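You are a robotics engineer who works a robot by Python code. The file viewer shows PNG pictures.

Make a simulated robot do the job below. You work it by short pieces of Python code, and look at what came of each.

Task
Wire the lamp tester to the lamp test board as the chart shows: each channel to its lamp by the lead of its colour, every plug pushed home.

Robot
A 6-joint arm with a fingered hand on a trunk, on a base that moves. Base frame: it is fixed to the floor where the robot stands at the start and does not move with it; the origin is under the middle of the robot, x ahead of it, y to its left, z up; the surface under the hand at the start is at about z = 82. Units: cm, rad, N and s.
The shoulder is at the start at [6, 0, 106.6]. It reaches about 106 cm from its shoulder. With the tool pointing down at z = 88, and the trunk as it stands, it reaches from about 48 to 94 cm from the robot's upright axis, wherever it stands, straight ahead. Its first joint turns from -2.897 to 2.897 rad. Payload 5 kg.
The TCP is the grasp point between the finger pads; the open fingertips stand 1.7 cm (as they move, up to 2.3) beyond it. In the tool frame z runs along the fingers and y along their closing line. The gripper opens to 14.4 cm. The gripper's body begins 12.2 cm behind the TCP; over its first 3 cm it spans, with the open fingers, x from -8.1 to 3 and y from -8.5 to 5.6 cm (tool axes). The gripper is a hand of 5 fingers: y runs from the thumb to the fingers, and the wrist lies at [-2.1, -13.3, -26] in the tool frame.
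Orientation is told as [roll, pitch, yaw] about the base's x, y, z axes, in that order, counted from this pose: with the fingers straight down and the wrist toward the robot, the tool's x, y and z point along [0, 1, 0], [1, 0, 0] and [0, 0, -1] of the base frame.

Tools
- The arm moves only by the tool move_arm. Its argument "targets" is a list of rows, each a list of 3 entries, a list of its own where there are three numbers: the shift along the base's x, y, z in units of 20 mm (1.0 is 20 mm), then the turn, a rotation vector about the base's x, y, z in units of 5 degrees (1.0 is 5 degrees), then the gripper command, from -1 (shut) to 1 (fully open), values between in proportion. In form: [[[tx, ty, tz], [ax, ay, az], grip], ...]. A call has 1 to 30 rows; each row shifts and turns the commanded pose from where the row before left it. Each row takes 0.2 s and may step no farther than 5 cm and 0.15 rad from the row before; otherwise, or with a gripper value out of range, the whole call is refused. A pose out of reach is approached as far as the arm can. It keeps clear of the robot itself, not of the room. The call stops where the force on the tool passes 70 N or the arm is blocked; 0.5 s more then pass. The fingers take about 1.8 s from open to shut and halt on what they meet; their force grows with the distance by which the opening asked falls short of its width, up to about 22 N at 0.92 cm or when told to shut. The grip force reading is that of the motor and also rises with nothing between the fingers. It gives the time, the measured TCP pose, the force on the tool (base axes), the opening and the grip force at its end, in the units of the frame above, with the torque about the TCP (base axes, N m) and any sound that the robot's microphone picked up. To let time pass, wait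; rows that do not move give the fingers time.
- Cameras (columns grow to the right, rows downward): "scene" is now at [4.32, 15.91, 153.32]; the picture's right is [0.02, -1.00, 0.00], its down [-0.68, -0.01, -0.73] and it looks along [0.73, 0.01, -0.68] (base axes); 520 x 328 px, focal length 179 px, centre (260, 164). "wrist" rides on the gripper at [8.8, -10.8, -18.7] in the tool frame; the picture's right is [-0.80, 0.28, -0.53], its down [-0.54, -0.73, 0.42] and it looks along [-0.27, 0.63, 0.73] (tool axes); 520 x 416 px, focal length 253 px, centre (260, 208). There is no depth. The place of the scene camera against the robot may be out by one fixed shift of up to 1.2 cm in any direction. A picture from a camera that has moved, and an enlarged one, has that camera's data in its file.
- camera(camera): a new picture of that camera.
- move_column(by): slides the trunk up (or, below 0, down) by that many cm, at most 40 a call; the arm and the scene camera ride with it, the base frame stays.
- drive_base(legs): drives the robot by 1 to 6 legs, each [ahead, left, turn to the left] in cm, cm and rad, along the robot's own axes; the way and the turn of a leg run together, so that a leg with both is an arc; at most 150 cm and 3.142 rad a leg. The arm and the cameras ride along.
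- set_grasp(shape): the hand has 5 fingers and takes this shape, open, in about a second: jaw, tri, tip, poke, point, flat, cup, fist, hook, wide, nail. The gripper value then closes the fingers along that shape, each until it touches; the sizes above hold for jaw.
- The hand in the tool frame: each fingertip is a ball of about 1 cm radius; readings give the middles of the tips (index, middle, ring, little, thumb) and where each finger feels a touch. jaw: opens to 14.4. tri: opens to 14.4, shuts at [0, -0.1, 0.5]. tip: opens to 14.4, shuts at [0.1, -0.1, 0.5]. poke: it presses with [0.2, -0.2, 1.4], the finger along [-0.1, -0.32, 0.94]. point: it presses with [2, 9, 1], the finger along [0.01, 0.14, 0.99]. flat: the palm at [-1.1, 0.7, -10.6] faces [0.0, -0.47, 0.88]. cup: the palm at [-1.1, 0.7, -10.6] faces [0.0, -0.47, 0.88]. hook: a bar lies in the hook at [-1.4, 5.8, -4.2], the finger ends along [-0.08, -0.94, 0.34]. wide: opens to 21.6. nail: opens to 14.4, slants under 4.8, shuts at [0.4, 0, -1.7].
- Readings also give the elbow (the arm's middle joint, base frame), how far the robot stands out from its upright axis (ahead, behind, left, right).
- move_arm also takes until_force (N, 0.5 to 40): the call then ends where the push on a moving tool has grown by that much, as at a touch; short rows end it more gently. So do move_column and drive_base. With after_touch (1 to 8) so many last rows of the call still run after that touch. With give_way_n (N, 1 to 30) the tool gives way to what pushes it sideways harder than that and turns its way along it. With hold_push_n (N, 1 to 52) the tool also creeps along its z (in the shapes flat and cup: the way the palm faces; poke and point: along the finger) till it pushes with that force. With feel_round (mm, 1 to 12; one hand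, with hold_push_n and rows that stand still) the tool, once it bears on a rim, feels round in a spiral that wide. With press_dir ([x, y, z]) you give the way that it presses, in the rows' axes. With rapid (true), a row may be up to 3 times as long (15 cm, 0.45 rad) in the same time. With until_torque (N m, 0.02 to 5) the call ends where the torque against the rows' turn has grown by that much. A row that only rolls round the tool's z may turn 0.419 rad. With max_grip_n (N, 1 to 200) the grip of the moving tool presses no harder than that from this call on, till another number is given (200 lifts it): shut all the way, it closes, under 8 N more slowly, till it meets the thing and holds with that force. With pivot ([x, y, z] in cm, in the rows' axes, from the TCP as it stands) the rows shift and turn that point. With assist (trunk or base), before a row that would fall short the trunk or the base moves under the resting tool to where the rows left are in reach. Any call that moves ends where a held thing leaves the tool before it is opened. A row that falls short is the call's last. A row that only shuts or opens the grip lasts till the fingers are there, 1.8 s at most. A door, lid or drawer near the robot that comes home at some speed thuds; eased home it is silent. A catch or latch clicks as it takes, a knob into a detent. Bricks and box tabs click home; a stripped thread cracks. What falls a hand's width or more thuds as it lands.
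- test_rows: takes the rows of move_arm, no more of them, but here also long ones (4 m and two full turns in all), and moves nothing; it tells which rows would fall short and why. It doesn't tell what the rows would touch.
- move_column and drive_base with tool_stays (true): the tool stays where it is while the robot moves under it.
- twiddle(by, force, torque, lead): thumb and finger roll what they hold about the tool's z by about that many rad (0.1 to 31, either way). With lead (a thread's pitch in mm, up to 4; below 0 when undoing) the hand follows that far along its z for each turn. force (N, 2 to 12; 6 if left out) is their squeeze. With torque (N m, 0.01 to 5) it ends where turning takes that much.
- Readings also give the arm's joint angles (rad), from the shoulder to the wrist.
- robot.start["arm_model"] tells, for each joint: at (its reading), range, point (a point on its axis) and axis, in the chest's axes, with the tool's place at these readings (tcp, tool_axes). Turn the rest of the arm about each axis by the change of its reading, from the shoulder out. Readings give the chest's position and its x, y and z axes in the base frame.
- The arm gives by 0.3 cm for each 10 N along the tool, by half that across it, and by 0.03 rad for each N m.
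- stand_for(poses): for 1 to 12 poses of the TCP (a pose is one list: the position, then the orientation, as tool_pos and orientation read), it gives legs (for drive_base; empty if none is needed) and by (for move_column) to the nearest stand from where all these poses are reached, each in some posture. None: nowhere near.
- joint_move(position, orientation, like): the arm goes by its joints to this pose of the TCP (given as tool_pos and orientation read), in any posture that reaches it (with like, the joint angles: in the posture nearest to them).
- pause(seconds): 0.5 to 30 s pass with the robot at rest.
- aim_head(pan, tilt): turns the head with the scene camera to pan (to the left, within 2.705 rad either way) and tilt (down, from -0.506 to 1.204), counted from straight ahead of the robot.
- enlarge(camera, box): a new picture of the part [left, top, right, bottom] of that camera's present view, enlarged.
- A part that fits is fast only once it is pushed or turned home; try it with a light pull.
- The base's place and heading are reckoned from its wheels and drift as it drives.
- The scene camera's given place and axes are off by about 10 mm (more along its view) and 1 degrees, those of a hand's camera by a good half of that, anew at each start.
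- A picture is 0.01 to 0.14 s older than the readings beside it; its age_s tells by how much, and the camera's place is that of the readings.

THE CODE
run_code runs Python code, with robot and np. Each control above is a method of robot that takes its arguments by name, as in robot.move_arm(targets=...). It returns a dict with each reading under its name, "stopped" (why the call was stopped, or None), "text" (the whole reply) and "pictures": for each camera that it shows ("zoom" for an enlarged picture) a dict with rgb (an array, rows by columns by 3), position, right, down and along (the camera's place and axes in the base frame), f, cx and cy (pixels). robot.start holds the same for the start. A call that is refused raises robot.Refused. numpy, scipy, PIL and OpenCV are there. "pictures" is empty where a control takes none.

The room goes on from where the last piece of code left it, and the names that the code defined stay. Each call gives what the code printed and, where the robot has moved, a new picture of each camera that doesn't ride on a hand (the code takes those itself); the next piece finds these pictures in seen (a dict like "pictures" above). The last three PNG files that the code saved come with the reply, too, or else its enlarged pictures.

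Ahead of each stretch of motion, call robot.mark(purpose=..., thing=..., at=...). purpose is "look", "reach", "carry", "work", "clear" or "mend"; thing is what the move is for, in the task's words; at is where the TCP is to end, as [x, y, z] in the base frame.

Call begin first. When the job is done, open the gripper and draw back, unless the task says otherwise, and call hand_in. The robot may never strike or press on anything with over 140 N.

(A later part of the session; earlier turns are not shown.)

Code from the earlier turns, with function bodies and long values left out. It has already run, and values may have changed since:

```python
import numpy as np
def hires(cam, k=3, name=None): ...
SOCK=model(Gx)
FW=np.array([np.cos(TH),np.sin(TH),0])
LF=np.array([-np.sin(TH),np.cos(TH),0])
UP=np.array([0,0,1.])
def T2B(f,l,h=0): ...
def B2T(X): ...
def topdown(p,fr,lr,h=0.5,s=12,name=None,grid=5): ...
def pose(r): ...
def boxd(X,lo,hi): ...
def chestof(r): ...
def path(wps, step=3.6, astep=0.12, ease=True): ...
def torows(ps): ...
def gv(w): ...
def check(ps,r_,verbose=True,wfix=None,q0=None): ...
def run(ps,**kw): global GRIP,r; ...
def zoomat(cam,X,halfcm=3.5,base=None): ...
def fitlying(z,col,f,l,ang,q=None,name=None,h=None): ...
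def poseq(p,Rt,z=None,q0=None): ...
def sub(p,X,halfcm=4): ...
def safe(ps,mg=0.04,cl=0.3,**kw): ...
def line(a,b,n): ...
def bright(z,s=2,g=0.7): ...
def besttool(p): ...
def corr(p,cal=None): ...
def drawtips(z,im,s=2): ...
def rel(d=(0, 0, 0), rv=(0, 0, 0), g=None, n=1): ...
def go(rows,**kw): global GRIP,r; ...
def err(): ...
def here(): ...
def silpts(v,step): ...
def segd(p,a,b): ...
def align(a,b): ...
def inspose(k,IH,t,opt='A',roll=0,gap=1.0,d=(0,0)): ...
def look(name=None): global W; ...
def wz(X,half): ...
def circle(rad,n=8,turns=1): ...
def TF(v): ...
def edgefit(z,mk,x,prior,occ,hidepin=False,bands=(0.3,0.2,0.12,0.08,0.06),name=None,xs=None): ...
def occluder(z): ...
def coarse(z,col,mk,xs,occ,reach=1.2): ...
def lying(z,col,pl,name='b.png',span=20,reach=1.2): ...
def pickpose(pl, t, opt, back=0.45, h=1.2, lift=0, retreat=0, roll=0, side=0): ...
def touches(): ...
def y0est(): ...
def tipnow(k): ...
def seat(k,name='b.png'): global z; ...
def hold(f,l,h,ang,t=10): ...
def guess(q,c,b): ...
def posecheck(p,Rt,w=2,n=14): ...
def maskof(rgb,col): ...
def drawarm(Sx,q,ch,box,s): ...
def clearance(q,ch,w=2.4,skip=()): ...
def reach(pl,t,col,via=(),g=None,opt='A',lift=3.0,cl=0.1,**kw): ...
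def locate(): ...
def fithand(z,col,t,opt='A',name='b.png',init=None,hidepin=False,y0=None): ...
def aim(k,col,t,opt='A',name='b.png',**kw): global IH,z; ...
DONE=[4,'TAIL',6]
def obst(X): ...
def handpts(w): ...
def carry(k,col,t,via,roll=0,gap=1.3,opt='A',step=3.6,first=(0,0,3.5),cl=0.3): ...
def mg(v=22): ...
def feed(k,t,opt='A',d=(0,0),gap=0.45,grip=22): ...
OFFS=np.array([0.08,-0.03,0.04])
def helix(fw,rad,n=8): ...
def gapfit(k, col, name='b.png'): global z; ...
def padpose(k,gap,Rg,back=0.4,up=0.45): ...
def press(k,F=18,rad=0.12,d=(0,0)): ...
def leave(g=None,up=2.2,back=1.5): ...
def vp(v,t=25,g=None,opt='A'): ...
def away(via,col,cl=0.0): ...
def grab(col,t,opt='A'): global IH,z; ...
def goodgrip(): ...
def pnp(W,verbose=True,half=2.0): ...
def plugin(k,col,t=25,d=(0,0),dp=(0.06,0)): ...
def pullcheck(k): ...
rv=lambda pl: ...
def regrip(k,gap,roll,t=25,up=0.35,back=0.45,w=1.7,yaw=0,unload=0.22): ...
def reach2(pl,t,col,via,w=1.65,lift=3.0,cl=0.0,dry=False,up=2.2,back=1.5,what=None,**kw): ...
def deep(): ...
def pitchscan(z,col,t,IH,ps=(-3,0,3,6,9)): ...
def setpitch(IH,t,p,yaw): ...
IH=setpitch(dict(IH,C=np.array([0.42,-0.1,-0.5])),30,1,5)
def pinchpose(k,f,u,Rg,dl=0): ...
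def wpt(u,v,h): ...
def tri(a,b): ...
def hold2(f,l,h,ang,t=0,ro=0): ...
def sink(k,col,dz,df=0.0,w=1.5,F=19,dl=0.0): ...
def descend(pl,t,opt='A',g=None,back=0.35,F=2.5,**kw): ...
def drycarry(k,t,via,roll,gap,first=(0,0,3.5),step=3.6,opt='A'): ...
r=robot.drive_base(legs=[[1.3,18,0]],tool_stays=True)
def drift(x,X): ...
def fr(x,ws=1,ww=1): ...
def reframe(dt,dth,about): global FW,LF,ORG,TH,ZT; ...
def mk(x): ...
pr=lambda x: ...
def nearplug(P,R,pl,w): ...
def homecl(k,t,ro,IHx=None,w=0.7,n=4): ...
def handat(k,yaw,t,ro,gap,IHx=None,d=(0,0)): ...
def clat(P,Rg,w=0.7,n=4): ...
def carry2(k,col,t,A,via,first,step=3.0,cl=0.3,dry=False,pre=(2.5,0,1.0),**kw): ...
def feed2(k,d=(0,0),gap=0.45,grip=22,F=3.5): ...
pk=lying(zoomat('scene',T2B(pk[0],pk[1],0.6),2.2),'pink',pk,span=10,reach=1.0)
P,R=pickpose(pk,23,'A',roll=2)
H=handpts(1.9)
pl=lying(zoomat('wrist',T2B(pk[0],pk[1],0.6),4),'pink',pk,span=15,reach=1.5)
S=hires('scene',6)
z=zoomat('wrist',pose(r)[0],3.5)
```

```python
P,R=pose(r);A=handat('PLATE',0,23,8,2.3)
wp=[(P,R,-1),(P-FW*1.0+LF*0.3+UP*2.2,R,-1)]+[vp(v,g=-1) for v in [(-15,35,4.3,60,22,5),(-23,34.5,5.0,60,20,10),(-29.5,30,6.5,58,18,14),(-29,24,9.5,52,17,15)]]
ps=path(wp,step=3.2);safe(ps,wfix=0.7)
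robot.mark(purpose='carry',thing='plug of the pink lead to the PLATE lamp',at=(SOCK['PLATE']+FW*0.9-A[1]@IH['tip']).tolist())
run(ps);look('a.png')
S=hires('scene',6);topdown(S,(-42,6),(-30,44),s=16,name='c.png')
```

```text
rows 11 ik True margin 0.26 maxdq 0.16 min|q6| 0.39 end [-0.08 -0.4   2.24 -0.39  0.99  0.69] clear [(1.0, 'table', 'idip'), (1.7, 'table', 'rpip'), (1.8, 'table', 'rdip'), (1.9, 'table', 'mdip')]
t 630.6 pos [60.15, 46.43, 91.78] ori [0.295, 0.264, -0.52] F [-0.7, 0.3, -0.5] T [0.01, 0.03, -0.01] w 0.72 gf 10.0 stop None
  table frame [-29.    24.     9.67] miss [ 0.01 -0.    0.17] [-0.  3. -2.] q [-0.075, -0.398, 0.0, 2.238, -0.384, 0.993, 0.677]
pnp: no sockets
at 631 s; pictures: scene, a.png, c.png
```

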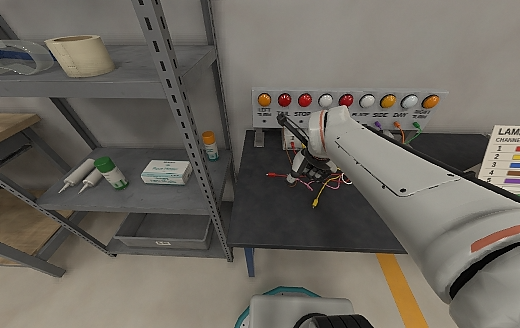

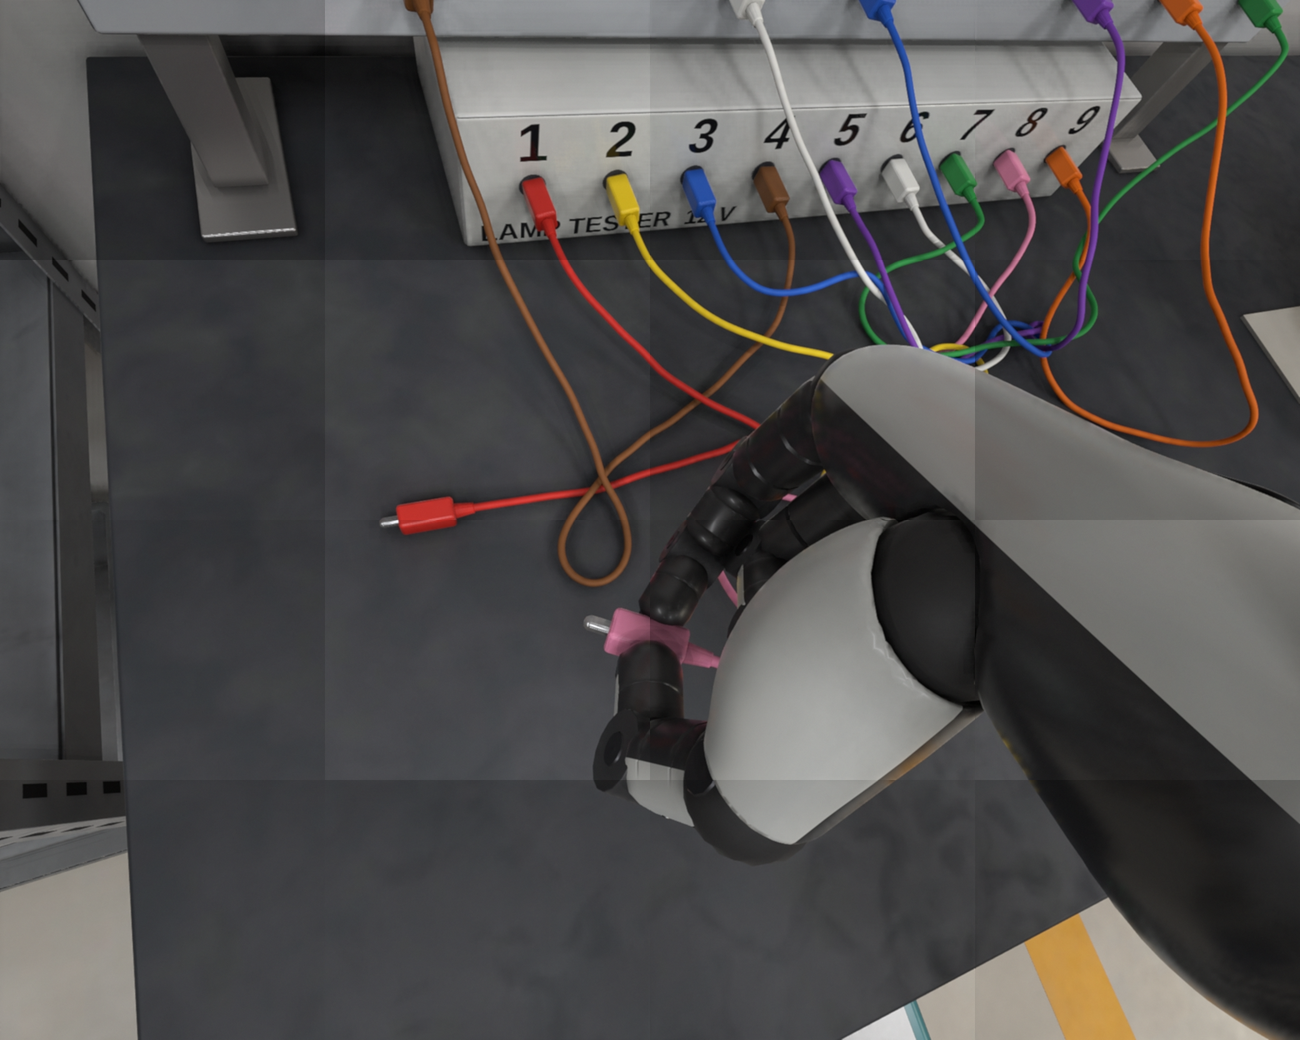

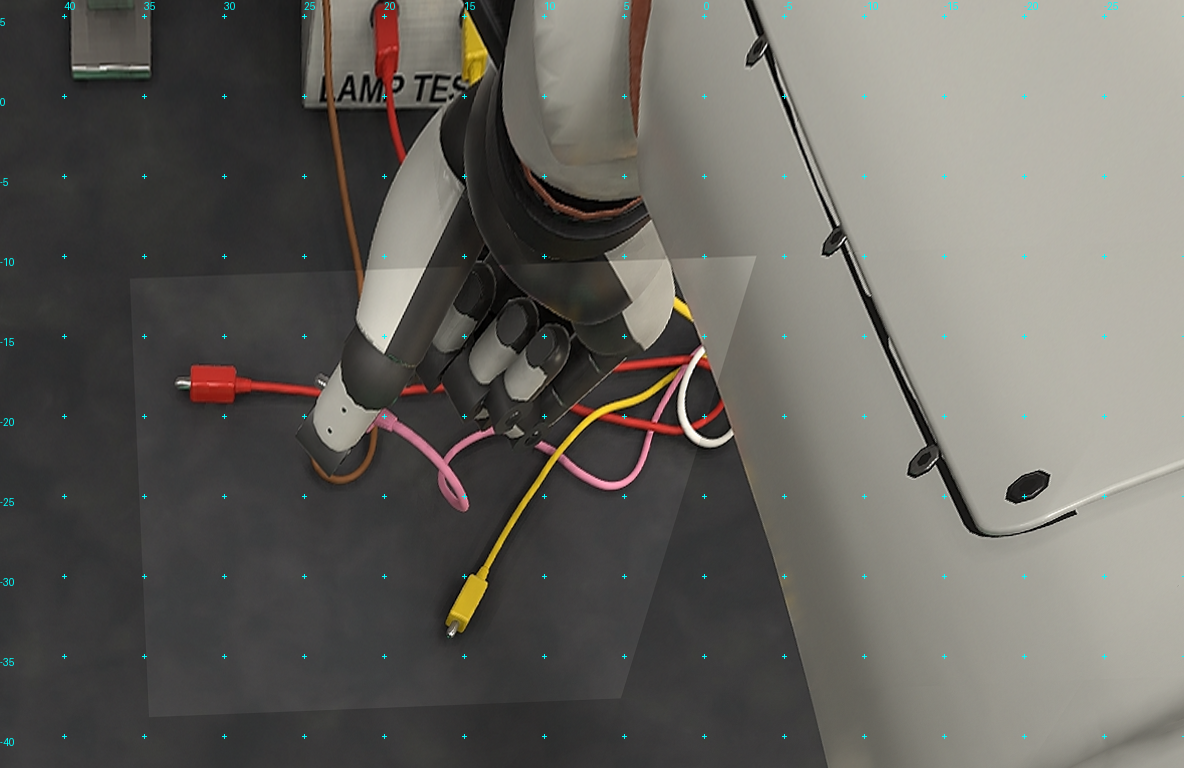

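```python
z=zoomat('wrist',pose(r)[0],3);IH=fithand(z,'pink',23,init=IH)
A=inspose('PLATE',IH,23,roll=8,gap=2.3);P,R=pose(r)
wp=[(P,R,-1)]+[vp(v,g=-1) for v in [(-25.5,14,14,40,17,14),(-18.5,1,16.5,22,19,11),(-9,-7,15.8,6,22,9)]]+[(A[0]-FW*2.5+UP*1.0,A[1],-1),(*A,-1)]
ps=path(wp,step=3.4);safe(ps,wfix=0.7)
run(ps);look('a.png');e=aim('PLATE','pink',23);print(TF(r['contact_force']),r['grasp_force'])
S=hires('scene',6);topdown(S,(-42,6),(-30,44),s=16,name='c.png')
```

```text
in hand: centre [ 0.55 -0.07 -1.12] tip [ 2.68 -0.15 -0.2 ] roll,pitch,yaw [2.3 0.4 2. ] [45, 30, 33] rms 0.020
rows 16 ik True margin 0.33 maxdq 0.10 min|q6| 0.99 end [ 0.27  0.49  1.24 -0.83  1.18  1.37] clear [(3.1, 'plug', 'ipip'), (3.2, 'plug', 'tip'), (3.5, 'tester', 'itip'), (3.6, 'plug', 'idip')]
t 635.0 pos [93.84, 18.52, 93.68] ori [0.408, 0.136, -1.457] F [-0.1, -0.8, 0.1] T [-0.02, -0.02, -0.06] w 0.8 gf 10.2 stop None
  table frame [ 0.29 -8.51 11.57] miss [-0.02 -0.01 -0.19] [-3. -6.  2.] q [0.274, 0.476, 0.0, 1.258, -0.829, 1.161, 1.379]
pnp ['PLATE'] shift [ 0.03 -0.15  0.07] rot [ 0.  -0.  -0.1] rms 0.11
in hand: centre [ 0.58 -0.08 -1.09] tip [ 2.71 -0.11 -0.18] roll,pitch,yaw [-1.3  0.1  0.8] [47, 31, 34] rms 0.016
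pin tip from socket (f,l,h) [-2.2  -0.24 -0.06] axis yaw -1.1 pitch 0.4
[-0.22 -0.78  0.1 ] 10.2
at 635 s; pictures: scene, a.png, b.png, c.png
```

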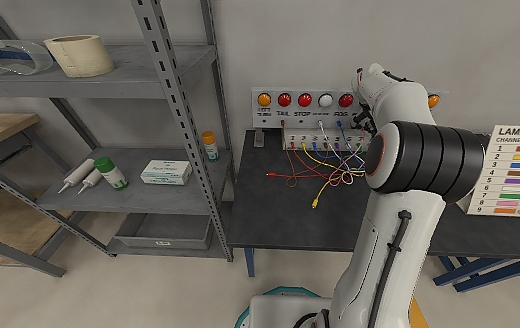

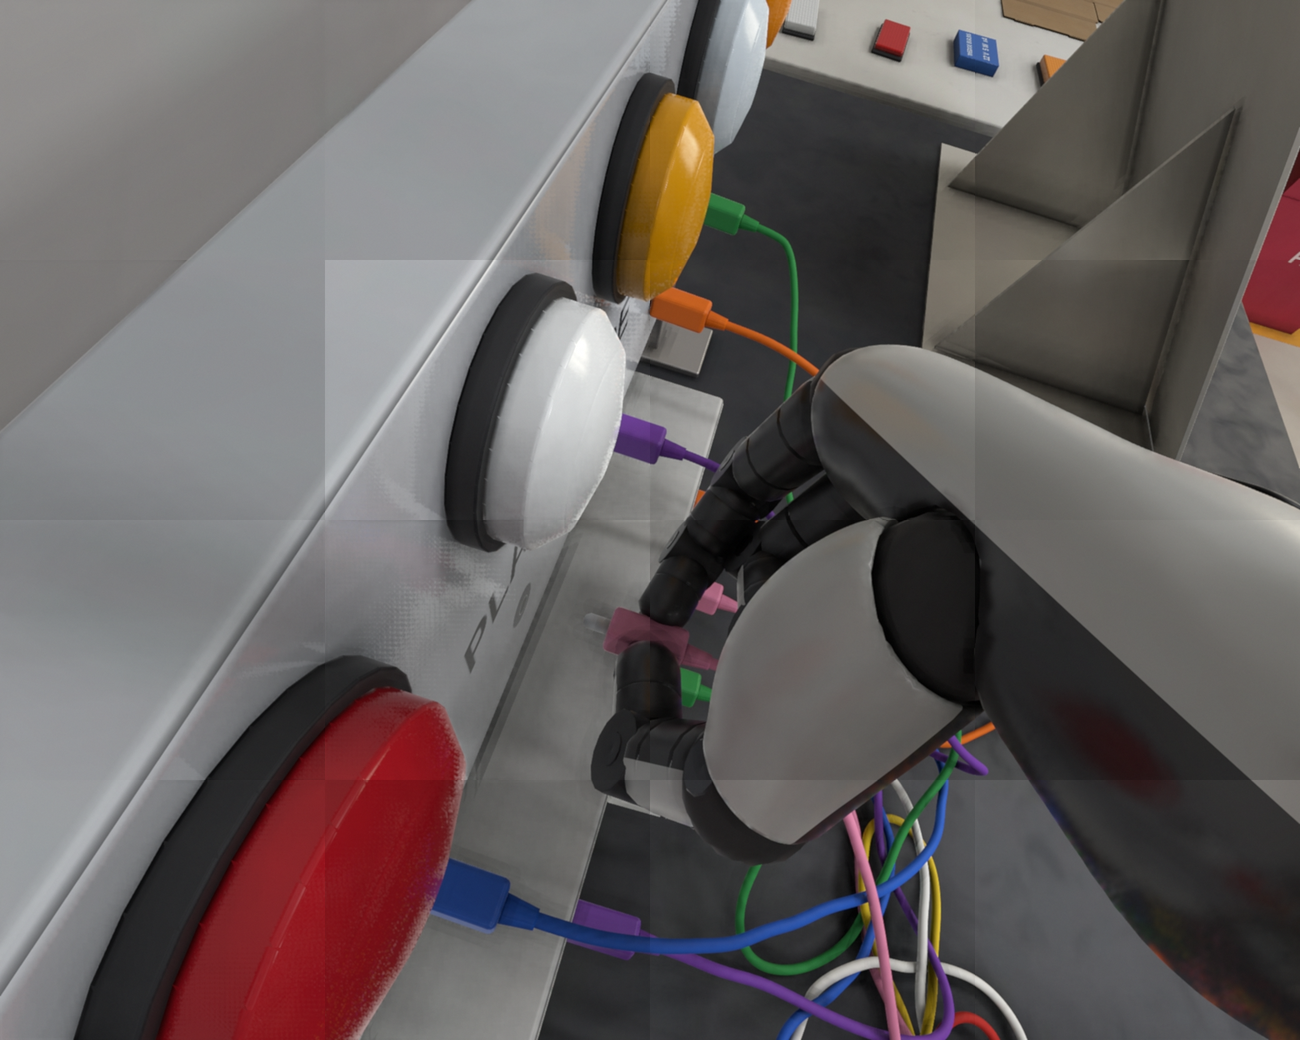

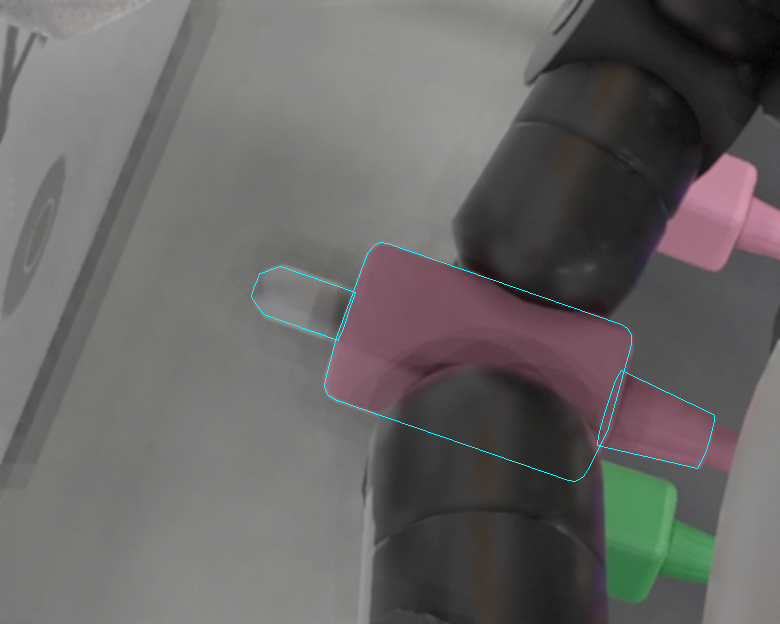

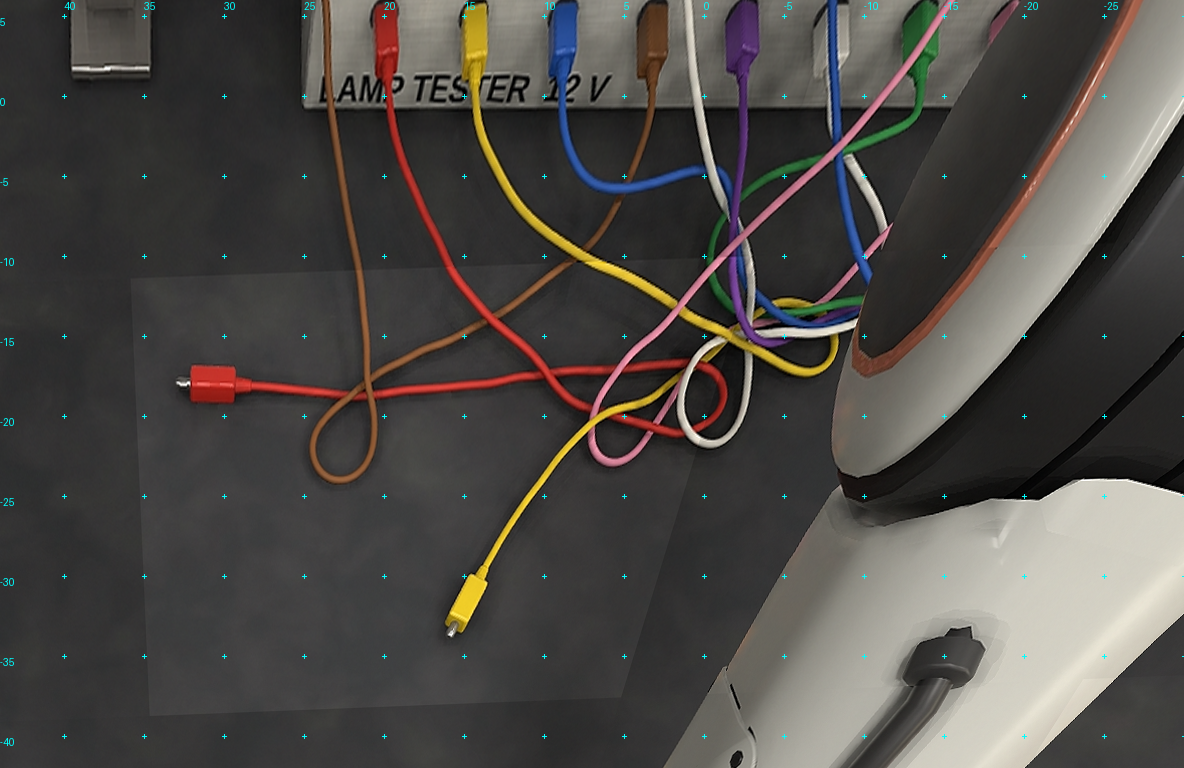

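```python
def plugin2(k,col,t=23,d=(0,0),dp=(0.06,-0.05),F=18):
    e=feed(k,t,d=d)
    if e[0]<-0.12:
        print('not entered?');z=zoomat('wrist',pose(r)[0],3);bright(z,1.5).save('b.png');return False
    if r['grasp_force']<17:
        go(rel(n=4),hold_push_n=7,press_dir=FW.tolist(),max_grip_n=mg(22))
        if r['grasp_force']<17: print('weak grip');return False
    s=press(k,F,d=dp)
    if s: pullcheck(k);DONE.append(k)
    gapfit(k,col);return s
s=plugin2('PLATE','pink',d=(-0.03,0));print(s,DONE)
```

```text
t 638.0 pos [96.28, 18.89, 93.71] ori [0.403, 0.139, -1.444] F [-1.1, 0.7, 0.9] T [-0.01, -0.02, -0.02] w 0.71 gf 14.3 stop stopped in row 12: the force on the tool changed by as much as was asked; the commanded pose now lies on the row's line, as far along as the tool got
  pinch [ 2.46 -8.68 13.3 ] tips [0.47, 1.3, -1.58] [0.44, -1.67, -1.82] touch [[0.2, 0.59, -1.3], None, None, None, [0.22, -0.66, -1.43]] []
  tip at [ 0.28 -0.01 -0.12] F [-0.99  0.85  0.9 ]
t 639.0 pos [96.47, 18.91, 93.65] ori [0.403, 0.139, -1.446] F [-4.3, -1.3, 0.4] T [0.05, -0.08, 0.01] w 0.7 gf 22.0 stop None
  pinch [ 2.65 -8.68 13.24] tips [0.47, 1.3, -1.58] [0.3, -1.43, -1.89] touch [[0.15, 0.55, -1.23], None, None, None, [0.11, -0.68, -1.23]] ['mean force: [-4.09, -0.36, 0.54]']
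t 641.8 pos [96.95, 19.02, 93.73] ori [0.4, 0.14, -1.443] F [-16.0, -1.5, -0.1] T [0.06, -0.19, 0.0] w 0.82 gf 21.8 stop None
  pinch [ 3.15 -8.65 13.32] tips [0.47, 1.3, -1.58] [0.3, -1.43, -1.89] touch [[0.04, 0.53, -1.25], None, None, None, [0.11, -0.7, -1.25]] ['mean force: [-14.59, -1.62, 1.48]']
  tip at [ 0.96  0.02 -0.11] F [-16.05   0.84  -0.1 ] no snap
pnp: no sockets
  gap 0.45 roll,pitch,yaw [-1.1 -0.5  1.9] [43, 28, 0] rms 0.013
False [4, 'TAIL', 6, 7, 'RIGHT', 8, 3, 'REVERSE', 2, 5, 9, 'SIDE', 'FOG', 'DAY', 1]
at 642 s; pictures: scene, b.png
```

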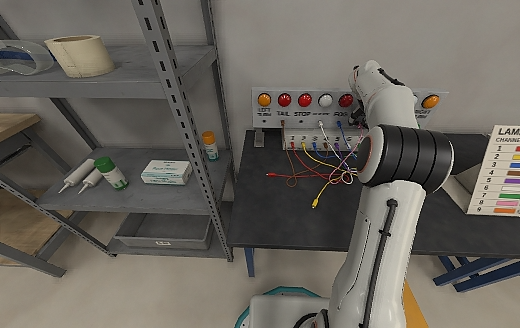

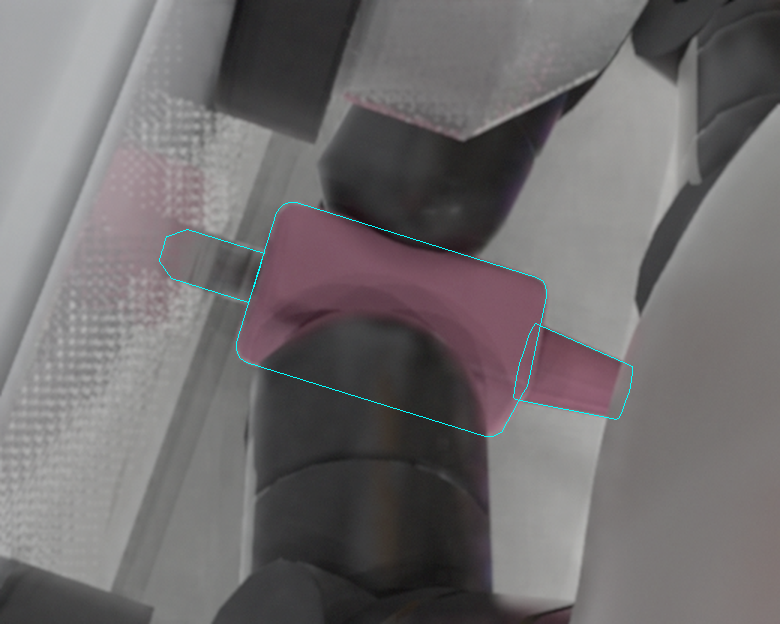

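```python
robot.mark(purpose='mend',thing='plug of the pink lead in the PLATE socket',at=pose(r)[0].tolist())
print(B2T(SOCK['PLATE']))
rows=regrip('PLATE',0.45,8,t=23,up=0.05,back=0.6,w=1.5)
go(rows+rel(g=-1,n=3),max_grip_n=mg(22));print(touches(),r['grasp_force'])
z=zoomat('wrist',pose(r)[0],3);bright(z,1.5).save('a.png')
robot.mark(purpose='work',thing='plug into the PLATE socket',at=(pose(r)[0]+FW*0.5).tolist())
if r['grasp_force']<17: go(rel(n=3),hold_push_n=8,press_dir=FW.tolist(),max_grip_n=mg(22))
if r['grasp_force']>17:
    s=press('PLATE',19,rad=0.1,d=(0.08,0.0));print(touches())
    if s: pullcheck('PLATE');DONE.append('PLATE')
x,_=gapfit('PLATE','pink');print(DONE)
```

```text
[ 4.99 -8.61 13.  ]
   open [(1.6, 'plug', 'ipip'), (1.8, 'board', 'imid'), (1.8, 'board', 'tip')]
   shut [(1.8, 'board', 'imid'), (1.8, 'board', 'tip'), (1.8, 'board', 'tmid')]
   home [(1.3, 'board', 'imid'), (1.3, 'board', 'tmid'), (1.4, 'board', 'tip')]
t 645.6 pos [96.56, 19.09, 93.45] ori [0.396, 0.136, -1.424] F [-0.1, 0.2, 1.0] T [-0.04, -0.02, 0.02] w 0.75 gf 21.2 stop None
  pinch [ 2.78 -8.52 13.04] tips [0.47, 1.3, -1.58] [0.3, -1.43, -1.89] touch [[0.42, 0.6, -1.63], None, None, None, [0.27, -0.65, -1.76]] ['mean force: [0.2, 0.62, 0.27]']
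[(0, array([ 2.82, -9.16, 12.91])), (4, array([ 2.63, -7.93, 13.14]))] 21.2
t 648.4 pos [97.19, 19.12, 93.37] ori [0.403, 0.142, -1.429] F [-17.3, -1.8, 0.9] T [0.05, -0.27, -0.07] w 0.78 gf 21.1 stop None
  pinch [ 3.4  -8.59 12.95] tips [0.47, 1.3, -1.58] [-0.12, -1.41, -1.84] touch [[0.45, 0.62, -1.68], None, None, None, [0.05, -0.61, -1.93]] ['mean force: [-17.54, -2.62, 0.45]']
  tip at [ 1.21  0.11 -0.46] F [-17.38   0.73   0.9 ] no snap
[(0, array([ 3.44, -9.26, 12.88])), (4, array([ 2.98, -8.05, 13.13]))]
pnp: no sockets
  gap 0.34 roll,pitch,yaw [-0.9 -0.   5.9] [44, 28, 0] rms 0.009
[4, 'TAIL', 6, 7, 'RIGHT', 8, 3, 'REVERSE', 2, 5, 9, 'SIDE', 'FOG', 'DAY', 1]
at 649 s; pictures: scene, a.png, b.png
```

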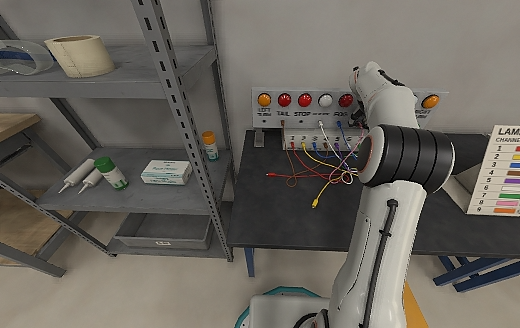

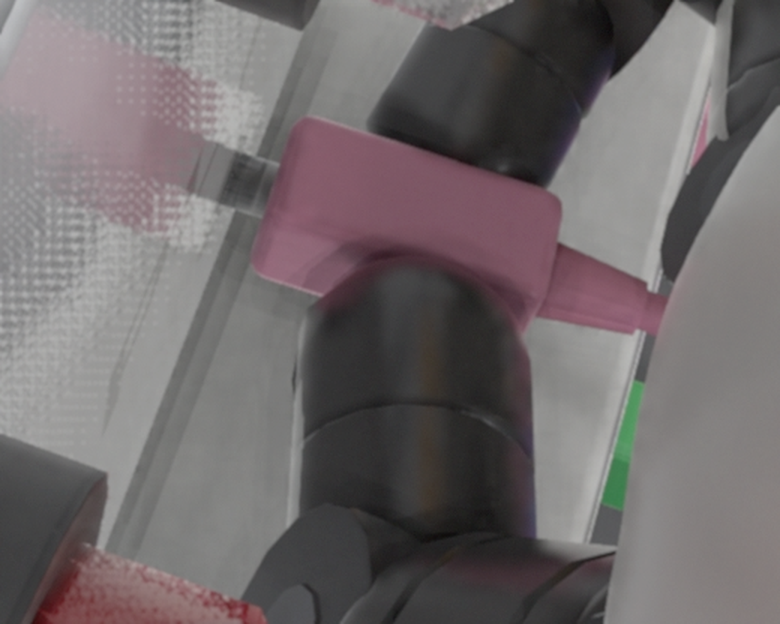

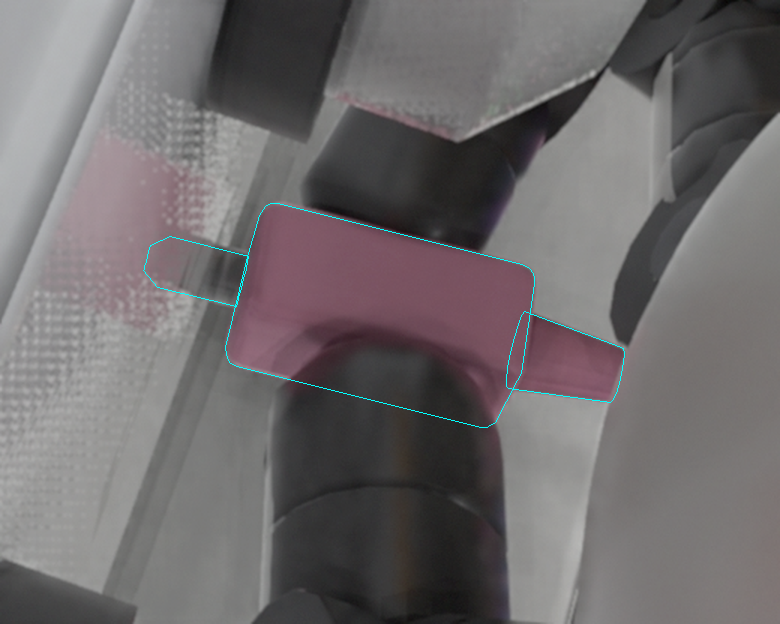

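```python
s=press('PLATE',20,rad=0.1,d=(0.22,0.08));print(touches())
if s: pullcheck('PLATE');DONE.append('PLATE')
x,_=gapfit('PLATE','pink');print(DONE)
```

```text
t 651.3 pos [97.43, 19.29, 93.55] ori [0.4, 0.141, -1.433] F [-19.9, -3.3, 0.1] T [0.08, -0.31, -0.16] w 0.77 gf 20.7 stop None
  pinch [ 3.66 -8.45 13.14] tips [0.47, 1.3, -1.58] [-0.12, -1.41, -1.84] touch [[0.39, 0.58, -1.58], None, None, None, [0.0, -0.56, -1.88]] ['mean force: [-19.76, -3.42, 0.05]', 'heard: snap']
  tip at [ 1.48  0.24 -0.29] F [-20.17  -0.38   0.1 ] SNAP
[(0, array([ 3.69, -9.07, 12.95])), (4, array([ 3.22, -7.95, 13.24]))]
t 652.7 pos [97.0, 19.38, 93.55] ori [0.395, 0.14, -1.422] F [5.8, -0.7, 0.2] T [0.01, 0.08, -0.01] w 0.72 gf 20.6 stop None
  pinch [ 3.26 -8.3  13.14] tips [0.47, 1.3, -1.58] [0.18, -1.43, -1.89] touch [[0.46, 0.63, -1.68], None, None, None, [0.17, -0.72, -1.79]] ['mean force: [0.3, -1.9, 0.02]']
  pull [ 5.64 -1.53  0.2 ] moved [-0.41  0.15  0.  ]
pnp: no sockets
  gap 0.09 roll,pitch,yaw [ 2.3  0.4 -1.8] [43, 30, 0] rms 0.006
[4, 'TAIL', 6, 7, 'RIGHT', 8, 3, 'REVERSE', 2, 5, 9, 'SIDE', 'FOG', 'DAY', 1, 'PLATE']
at 653 s; pictures: scene, b.png
```

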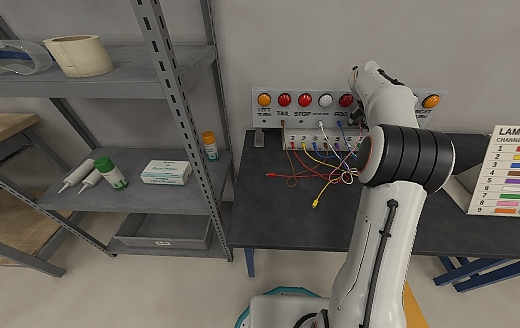

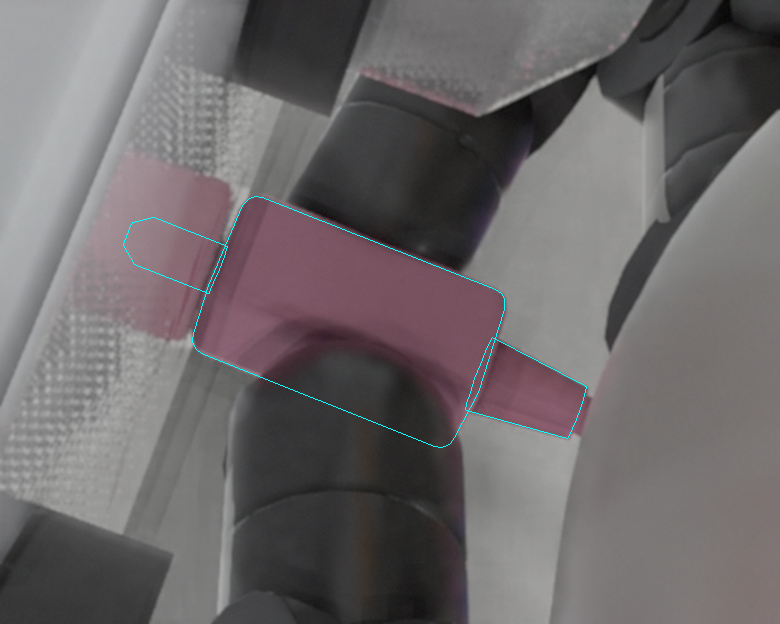

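```python
ru=lying(zoomat('scene',T2B(-18.0,30.7,0.6),2.2),'red',(-18.0,30.7,88),span=10,reach=1.0)
for ro in (1,4):
  for via in ([(-9,-6,17,8,22,9),(-18,8,16,35,18,14),(-21,22,11,65,16,12)],[(-9,-6,17,8,22,9),(-18,8,16,35,18,14),(-21,22,11,70,18,14),(-19,29,6.5,84,21,8)]):
    reach2(ru,23,'red',via,w=1.65,dry=True,roll=ro)
```

```text
red lies at [-18.11  30.72] angle 88.1 [116, 30, 34] rms 0.016
rows 20 ik True margin 0.37 maxdq 0.30 min|q6| 0.47 end [-0.02 -0.04  2.2   0.64  0.47 -0.53] clear [(0.1, 'plug', 'itip'), (0.6, 'plug', 'ttip'), (0.7, 'plug', 'mdip'), (0.8, 'board', 'itip')]
rows 20 ik True margin 0.37 maxdq 0.28 min|q6| 0.47 end [-0.02 -0.04  2.2   0.64  0.47 -0.53] clear [(0.1, 'plug', 'itip'), (0.6, 'plug', 'ttip'), (0.7, 'plug', 'mdip'), (0.8, 'board', 'itip')]
rows 20 ik True margin 0.41 maxdq 0.26 min|q6| 0.54 end [-0.02 -0.02  2.15  0.53  0.54 -0.44] clear [(0.1, 'plug', 'itip'), (0.6, 'plug', 'ttip'), (0.7, 'plug', 'mdip'), (0.8, 'board', 'itip')]
rows 20 ik True margin 0.41 maxdq 0.23 min|q6| 0.54 end [-0.02 -0.02  2.15  0.53  0.54 -0.44] clear [(0.1, 'plug', 'itip'), (0.6, 'plug', 'ttip'), (0.7, 'plug', 'mdip'), (0.8, 'board', 'itip')]
at 653 s; pictures: b.png
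```

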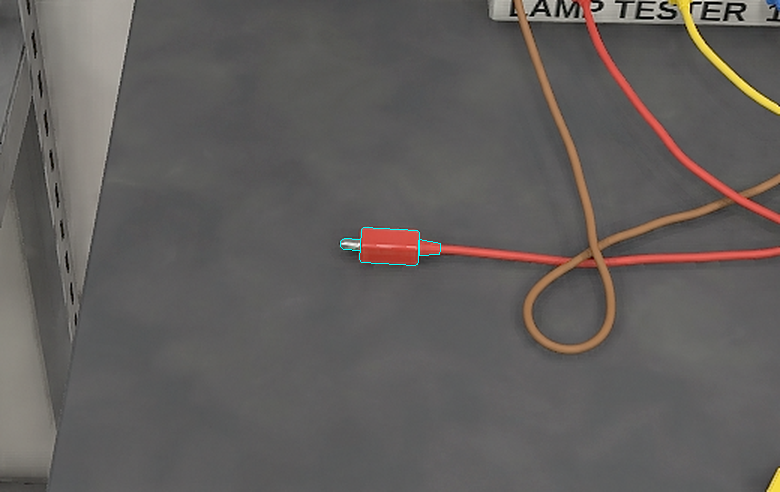

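```python
reach2(ru,23,'red',[(-9,-6,17,8,22,9),(-18,8,16,35,18,14),(-21,22,11,70,18,14),(-19,29,6.5,84,21,8)],w=1.7,roll=2,up=2.4)
pl=lying(zoomat('wrist',T2B(ru[0],ru[1],0.6),4),'red',ru,span=15,reach=1.5)
```

```text
rows 21 ik True margin 0.38 maxdq 0.26 min|q6| 0.49 end [-0.02 -0.04  2.18  0.6   0.49 -0.5 ] clear [(0.1, 'plug', 'itip'), (0.6, 'plug', 'ttip'), (0.7, 'plug', 'mdip'), (0.8, 'board', 'itip')]
t 659.8 pos [69.86, 54.5, 84.44] ori [0.407, 0.036, 0.11] F [0.2, -0.3, -0.6] T [0.02, 0.06, 0.01] w 1.92 gf 0.0 stop None
  table frame [-18.22  30.57   2.33] miss [-0.1   0.   -0.16] [ 5.  2. -3.] q [-0.012, -0.031, 0.0, 2.182, 0.618, 0.497, -0.522]
pnp ['LEFT', 'STOP'] shift [ 0.17 -0.16  0.04] rot [-1.2  0.  -0.1] rms 0.42
red lies at [-18.1   30.78] angle 87.5 [54, 8, 34] rms 0.015
at 660 s; pictures: scene, a.png, b.png
```

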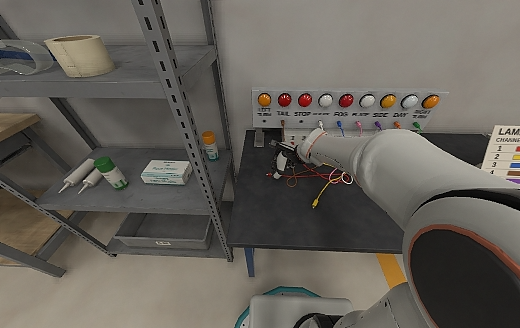

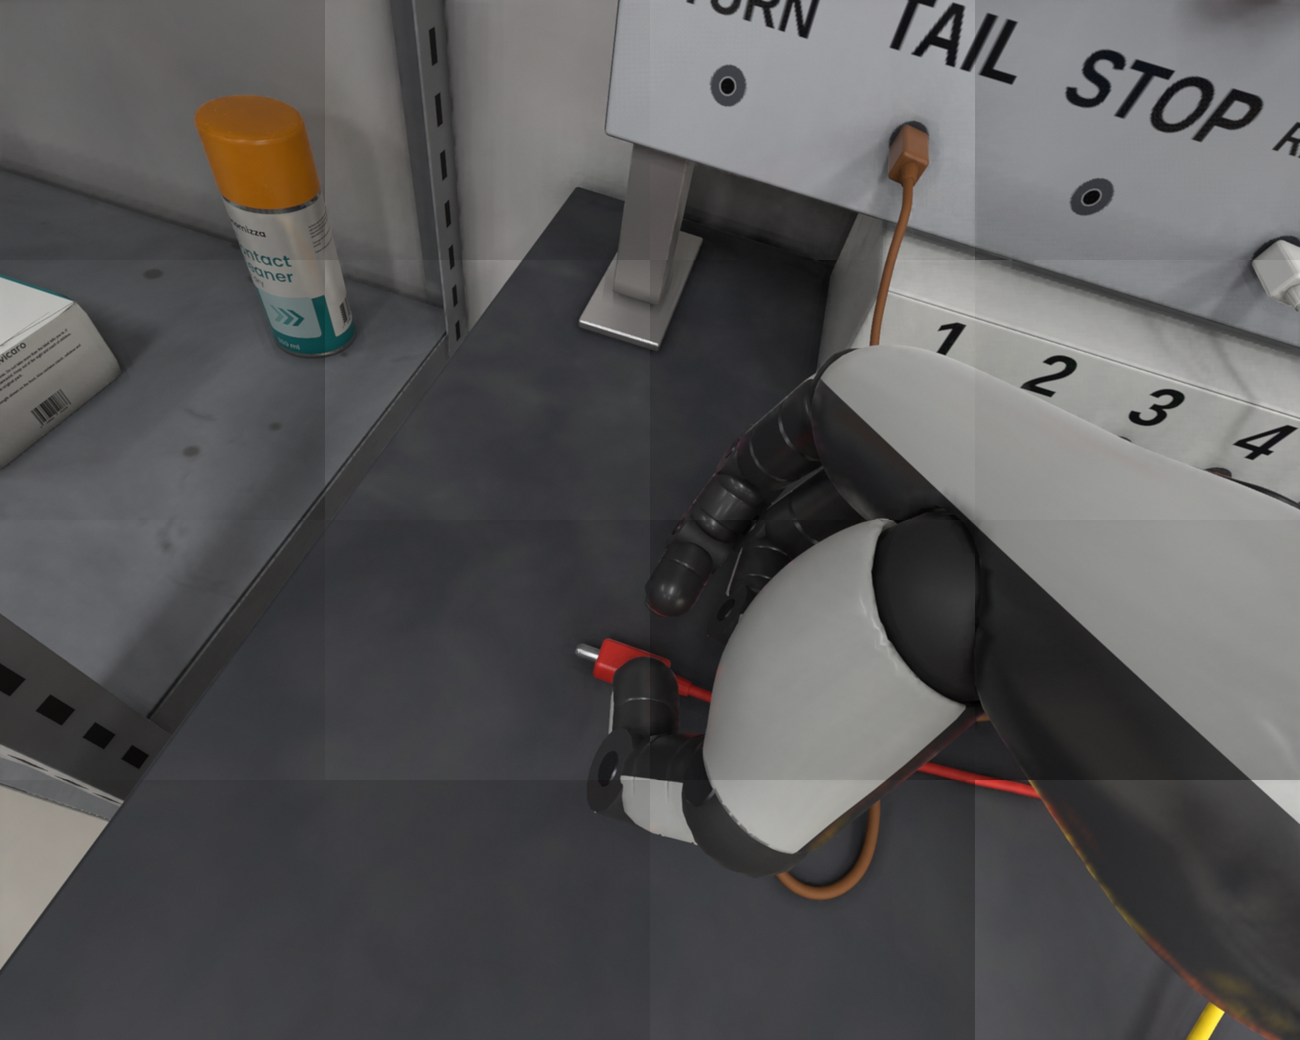

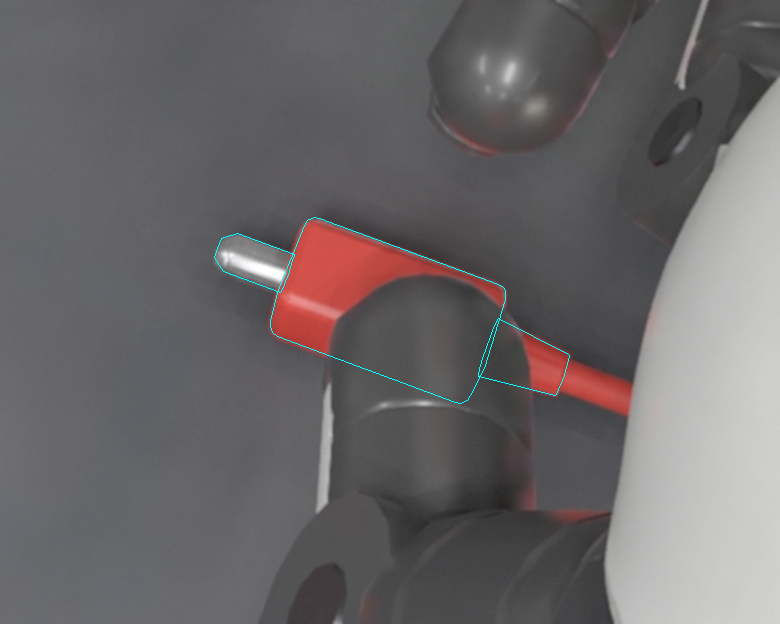

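```python
descend(pl,23,back=0.55,F=4,roll=1.5,g=gv(1.9));print(deep())
z=zoomat('wrist',pose(r)[0],3.5);bright(z,1.5).save('a.png')
if deep()<1.25:
    grab('red',23);print(r['gripper_width'],r['grasp_force'])
    A=handat('STOP',0,23,8,2.3)
    for via in ([(-23,30.5,3.6,86,22,8),(-29,28,5.5,78,20,13),(-28.5,22,10.5,58,18,15),(-20,17.5,15.5,28,19,12),(-9,17,15.8,6,22,9)],):
        carry2('STOP','red',23,A,via,(-1.0,0.0,1.8),dry=True,step=3.2)
    print(clat(*handat('STOP',0,23,8,-0.95)))
```

```text
rows 10 ik True margin 0.34 maxdq 0.04 min|q6| 0.40 end [-0.02  0.02  2.23  0.81  0.4  -0.67] clear [(0.5, 'table', 'idip'), (1.2, 'table', 'rpip'), (1.4, 'table', 'rdip'), (1.5, 'table', 'lpip')]
t 662.4 pos [69.93, 54.66, 81.41] ori [0.405, 0.023, 0.101] F [-0.1, 0.4, 0.5] T [-0.02, -0.01, -0.02] w 2.05 gf 0.1 stop stopped in row 10: the force on the tool changed by as much as was asked; the commanded pose now lies on the row's line, as far along as the tool got
  table frame [-18.12  30.72  -0.7 ] miss [-0.05  0.19  0.46] [ 4. -3. -1.] q [-0.023, 0.007, 0.0, 2.225, 0.792, 0.408, -0.651]
  pinch [-18.15  30.43   1.  ] touches [] [0.45, 2.07, -1.62] [0.31, -2.23, -1.77]
1.0048422424734866
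t 664.1 pos [69.93, 54.66, 81.41] ori [0.406, 0.024, 0.101] F [-0.8, -0.5, 0.3] T [0.0, 0.01, -0.02] w 0.81 gf 22.0 stop None
  pinch [-18.15  30.43   1.  ] tips [0.37, 1.45, -1.68] [0.34, -1.54, -1.92] touch [[0.08, 0.65, -1.32], None, None, None, [0.11, -0.64, -1.33]] ['mean force: [-0.04, -0.05, 0.14]']
  touches [(0, array([-17.46,  30.24,   0.53])), (4, array([-18.75,  30.32,   0.58]))]
in hand: centre [ 0.44  0.02 -1.13] tip [ 2.53 -0.08 -0.13] roll,pitch,yaw [0.3 2.7 2.6] [46, 32, 34] rms 0.021
0.81 22.0
rows 20 ik True margin 0.26 maxdq 0.27 min|q6| 0.40 end [-0.15  0.43  1.32 -1.02  1.41  1.67] clear [(0.9, 'table', 'idip'), (1.7, 'table', 'rpip'), (1.8, 'table', 'rdip'), (1.9, 'table', 'mdip')]
[(1.0, 'board', 'tip'), (1.1, 'board', 'idip'), (1.7, 'lamp', 'imcp'), (1.9, 'lamp', 'tb')]
at 664 s; pictures: scene, a.png, b.png
```

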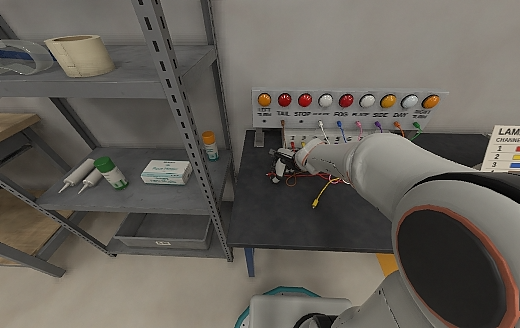

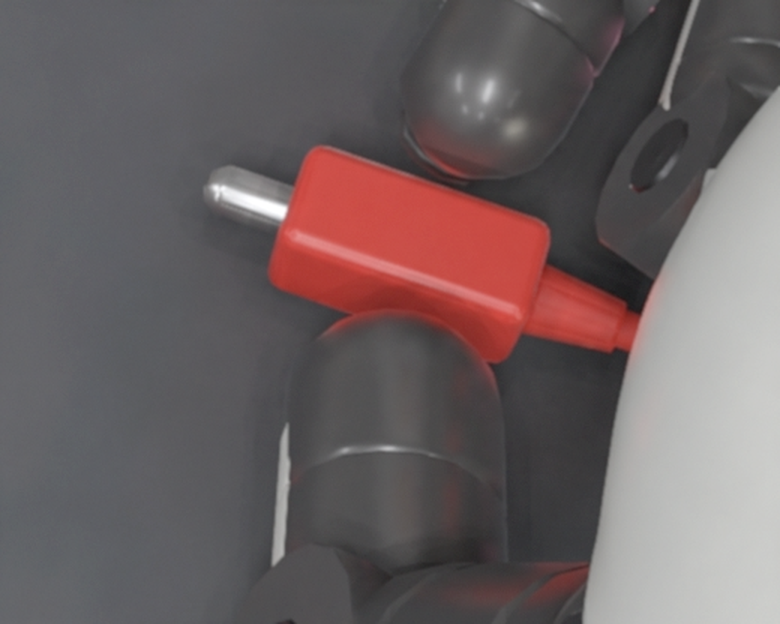

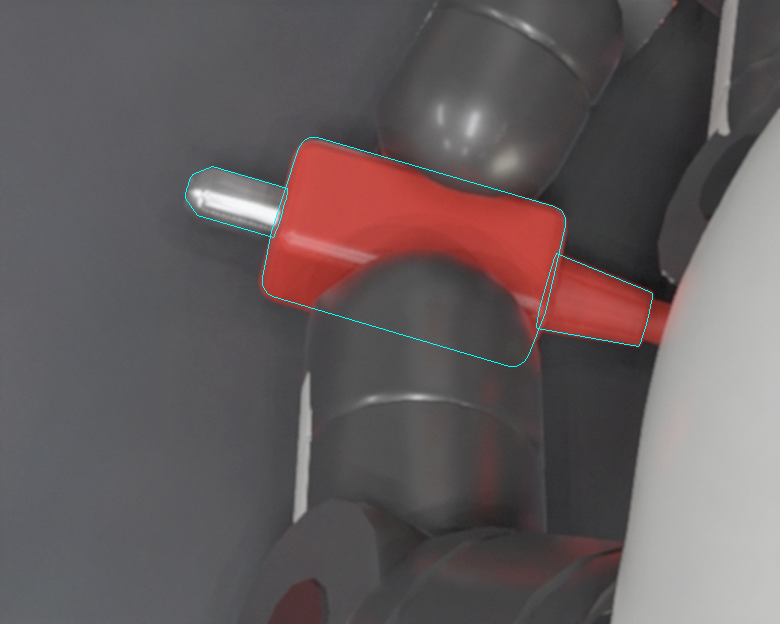

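```python
IH=setpitch(IH,23,0.5,2);A=inspose('STOP',IH,23,roll=8,gap=2.3)
e=carry2('STOP','red',23,A,[(-23.5,31,3.6,86,22,8),(-30,28.5,5.5,82,20,13),(-28.5,23.5,11.5,64,18,15),(-20,18,16,30,19,12),(-9,17,15.8,6,22,9)],(-1.0,0.0,1.8),step=3.2)
print(TF(r['contact_force']),r['grasp_force'])
S=hires('scene',6);topdown(S,(-42,6),(-30,44),s=16,name='c.png')
```

```text
rows 21 ik True margin 0.24 maxdq 0.26 min|q6| 0.40 end [-0.16  0.44  1.3  -1.04  1.44  1.69] clear [(0.9, 'table', 'idip'), (1.7, 'table', 'rpip'), (1.8, 'table', 'rdip'), (1.9, 'table', 'mdip')]
t 669.2 pos [90.2, 44.3, 93.94] ori [0.402, 0.135, -1.458] F [0.2, 0.0, -0.8] T [0.01, -0.02, -0.01] w 0.78 gf 22.1 stop None
  table frame [ 0.43 17.53 11.83] miss [-0.01  0.14  0.03] [-5.  3.  3.] q [-0.162, 0.445, 0.0, 1.3, -1.044, 1.45, 1.686]
  touch [[0.12, 0.66, -1.27], None, None, None, [0.1, -0.61, -1.35]]
pnp ['STOP'] shift [ 0.12 -0.17  0.09] rot [ 0.  -0.  -0.1] rms 0.10
in hand: centre [ 0.44  0.07 -1.01] tip [ 2.57 -0.03 -0.1 ] roll,pitch,yaw [-1.5  0.1  2.3] [47, 28, 35] rms 0.014
pin tip from socket (f,l,h) [-2.08 -0.    0.06] axis yaw 0.4 pitch 0.1
[ 0.2  -0.03 -0.8 ] 22.1
at 669 s; pictures: scene, a.png, b.png, c.png
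```

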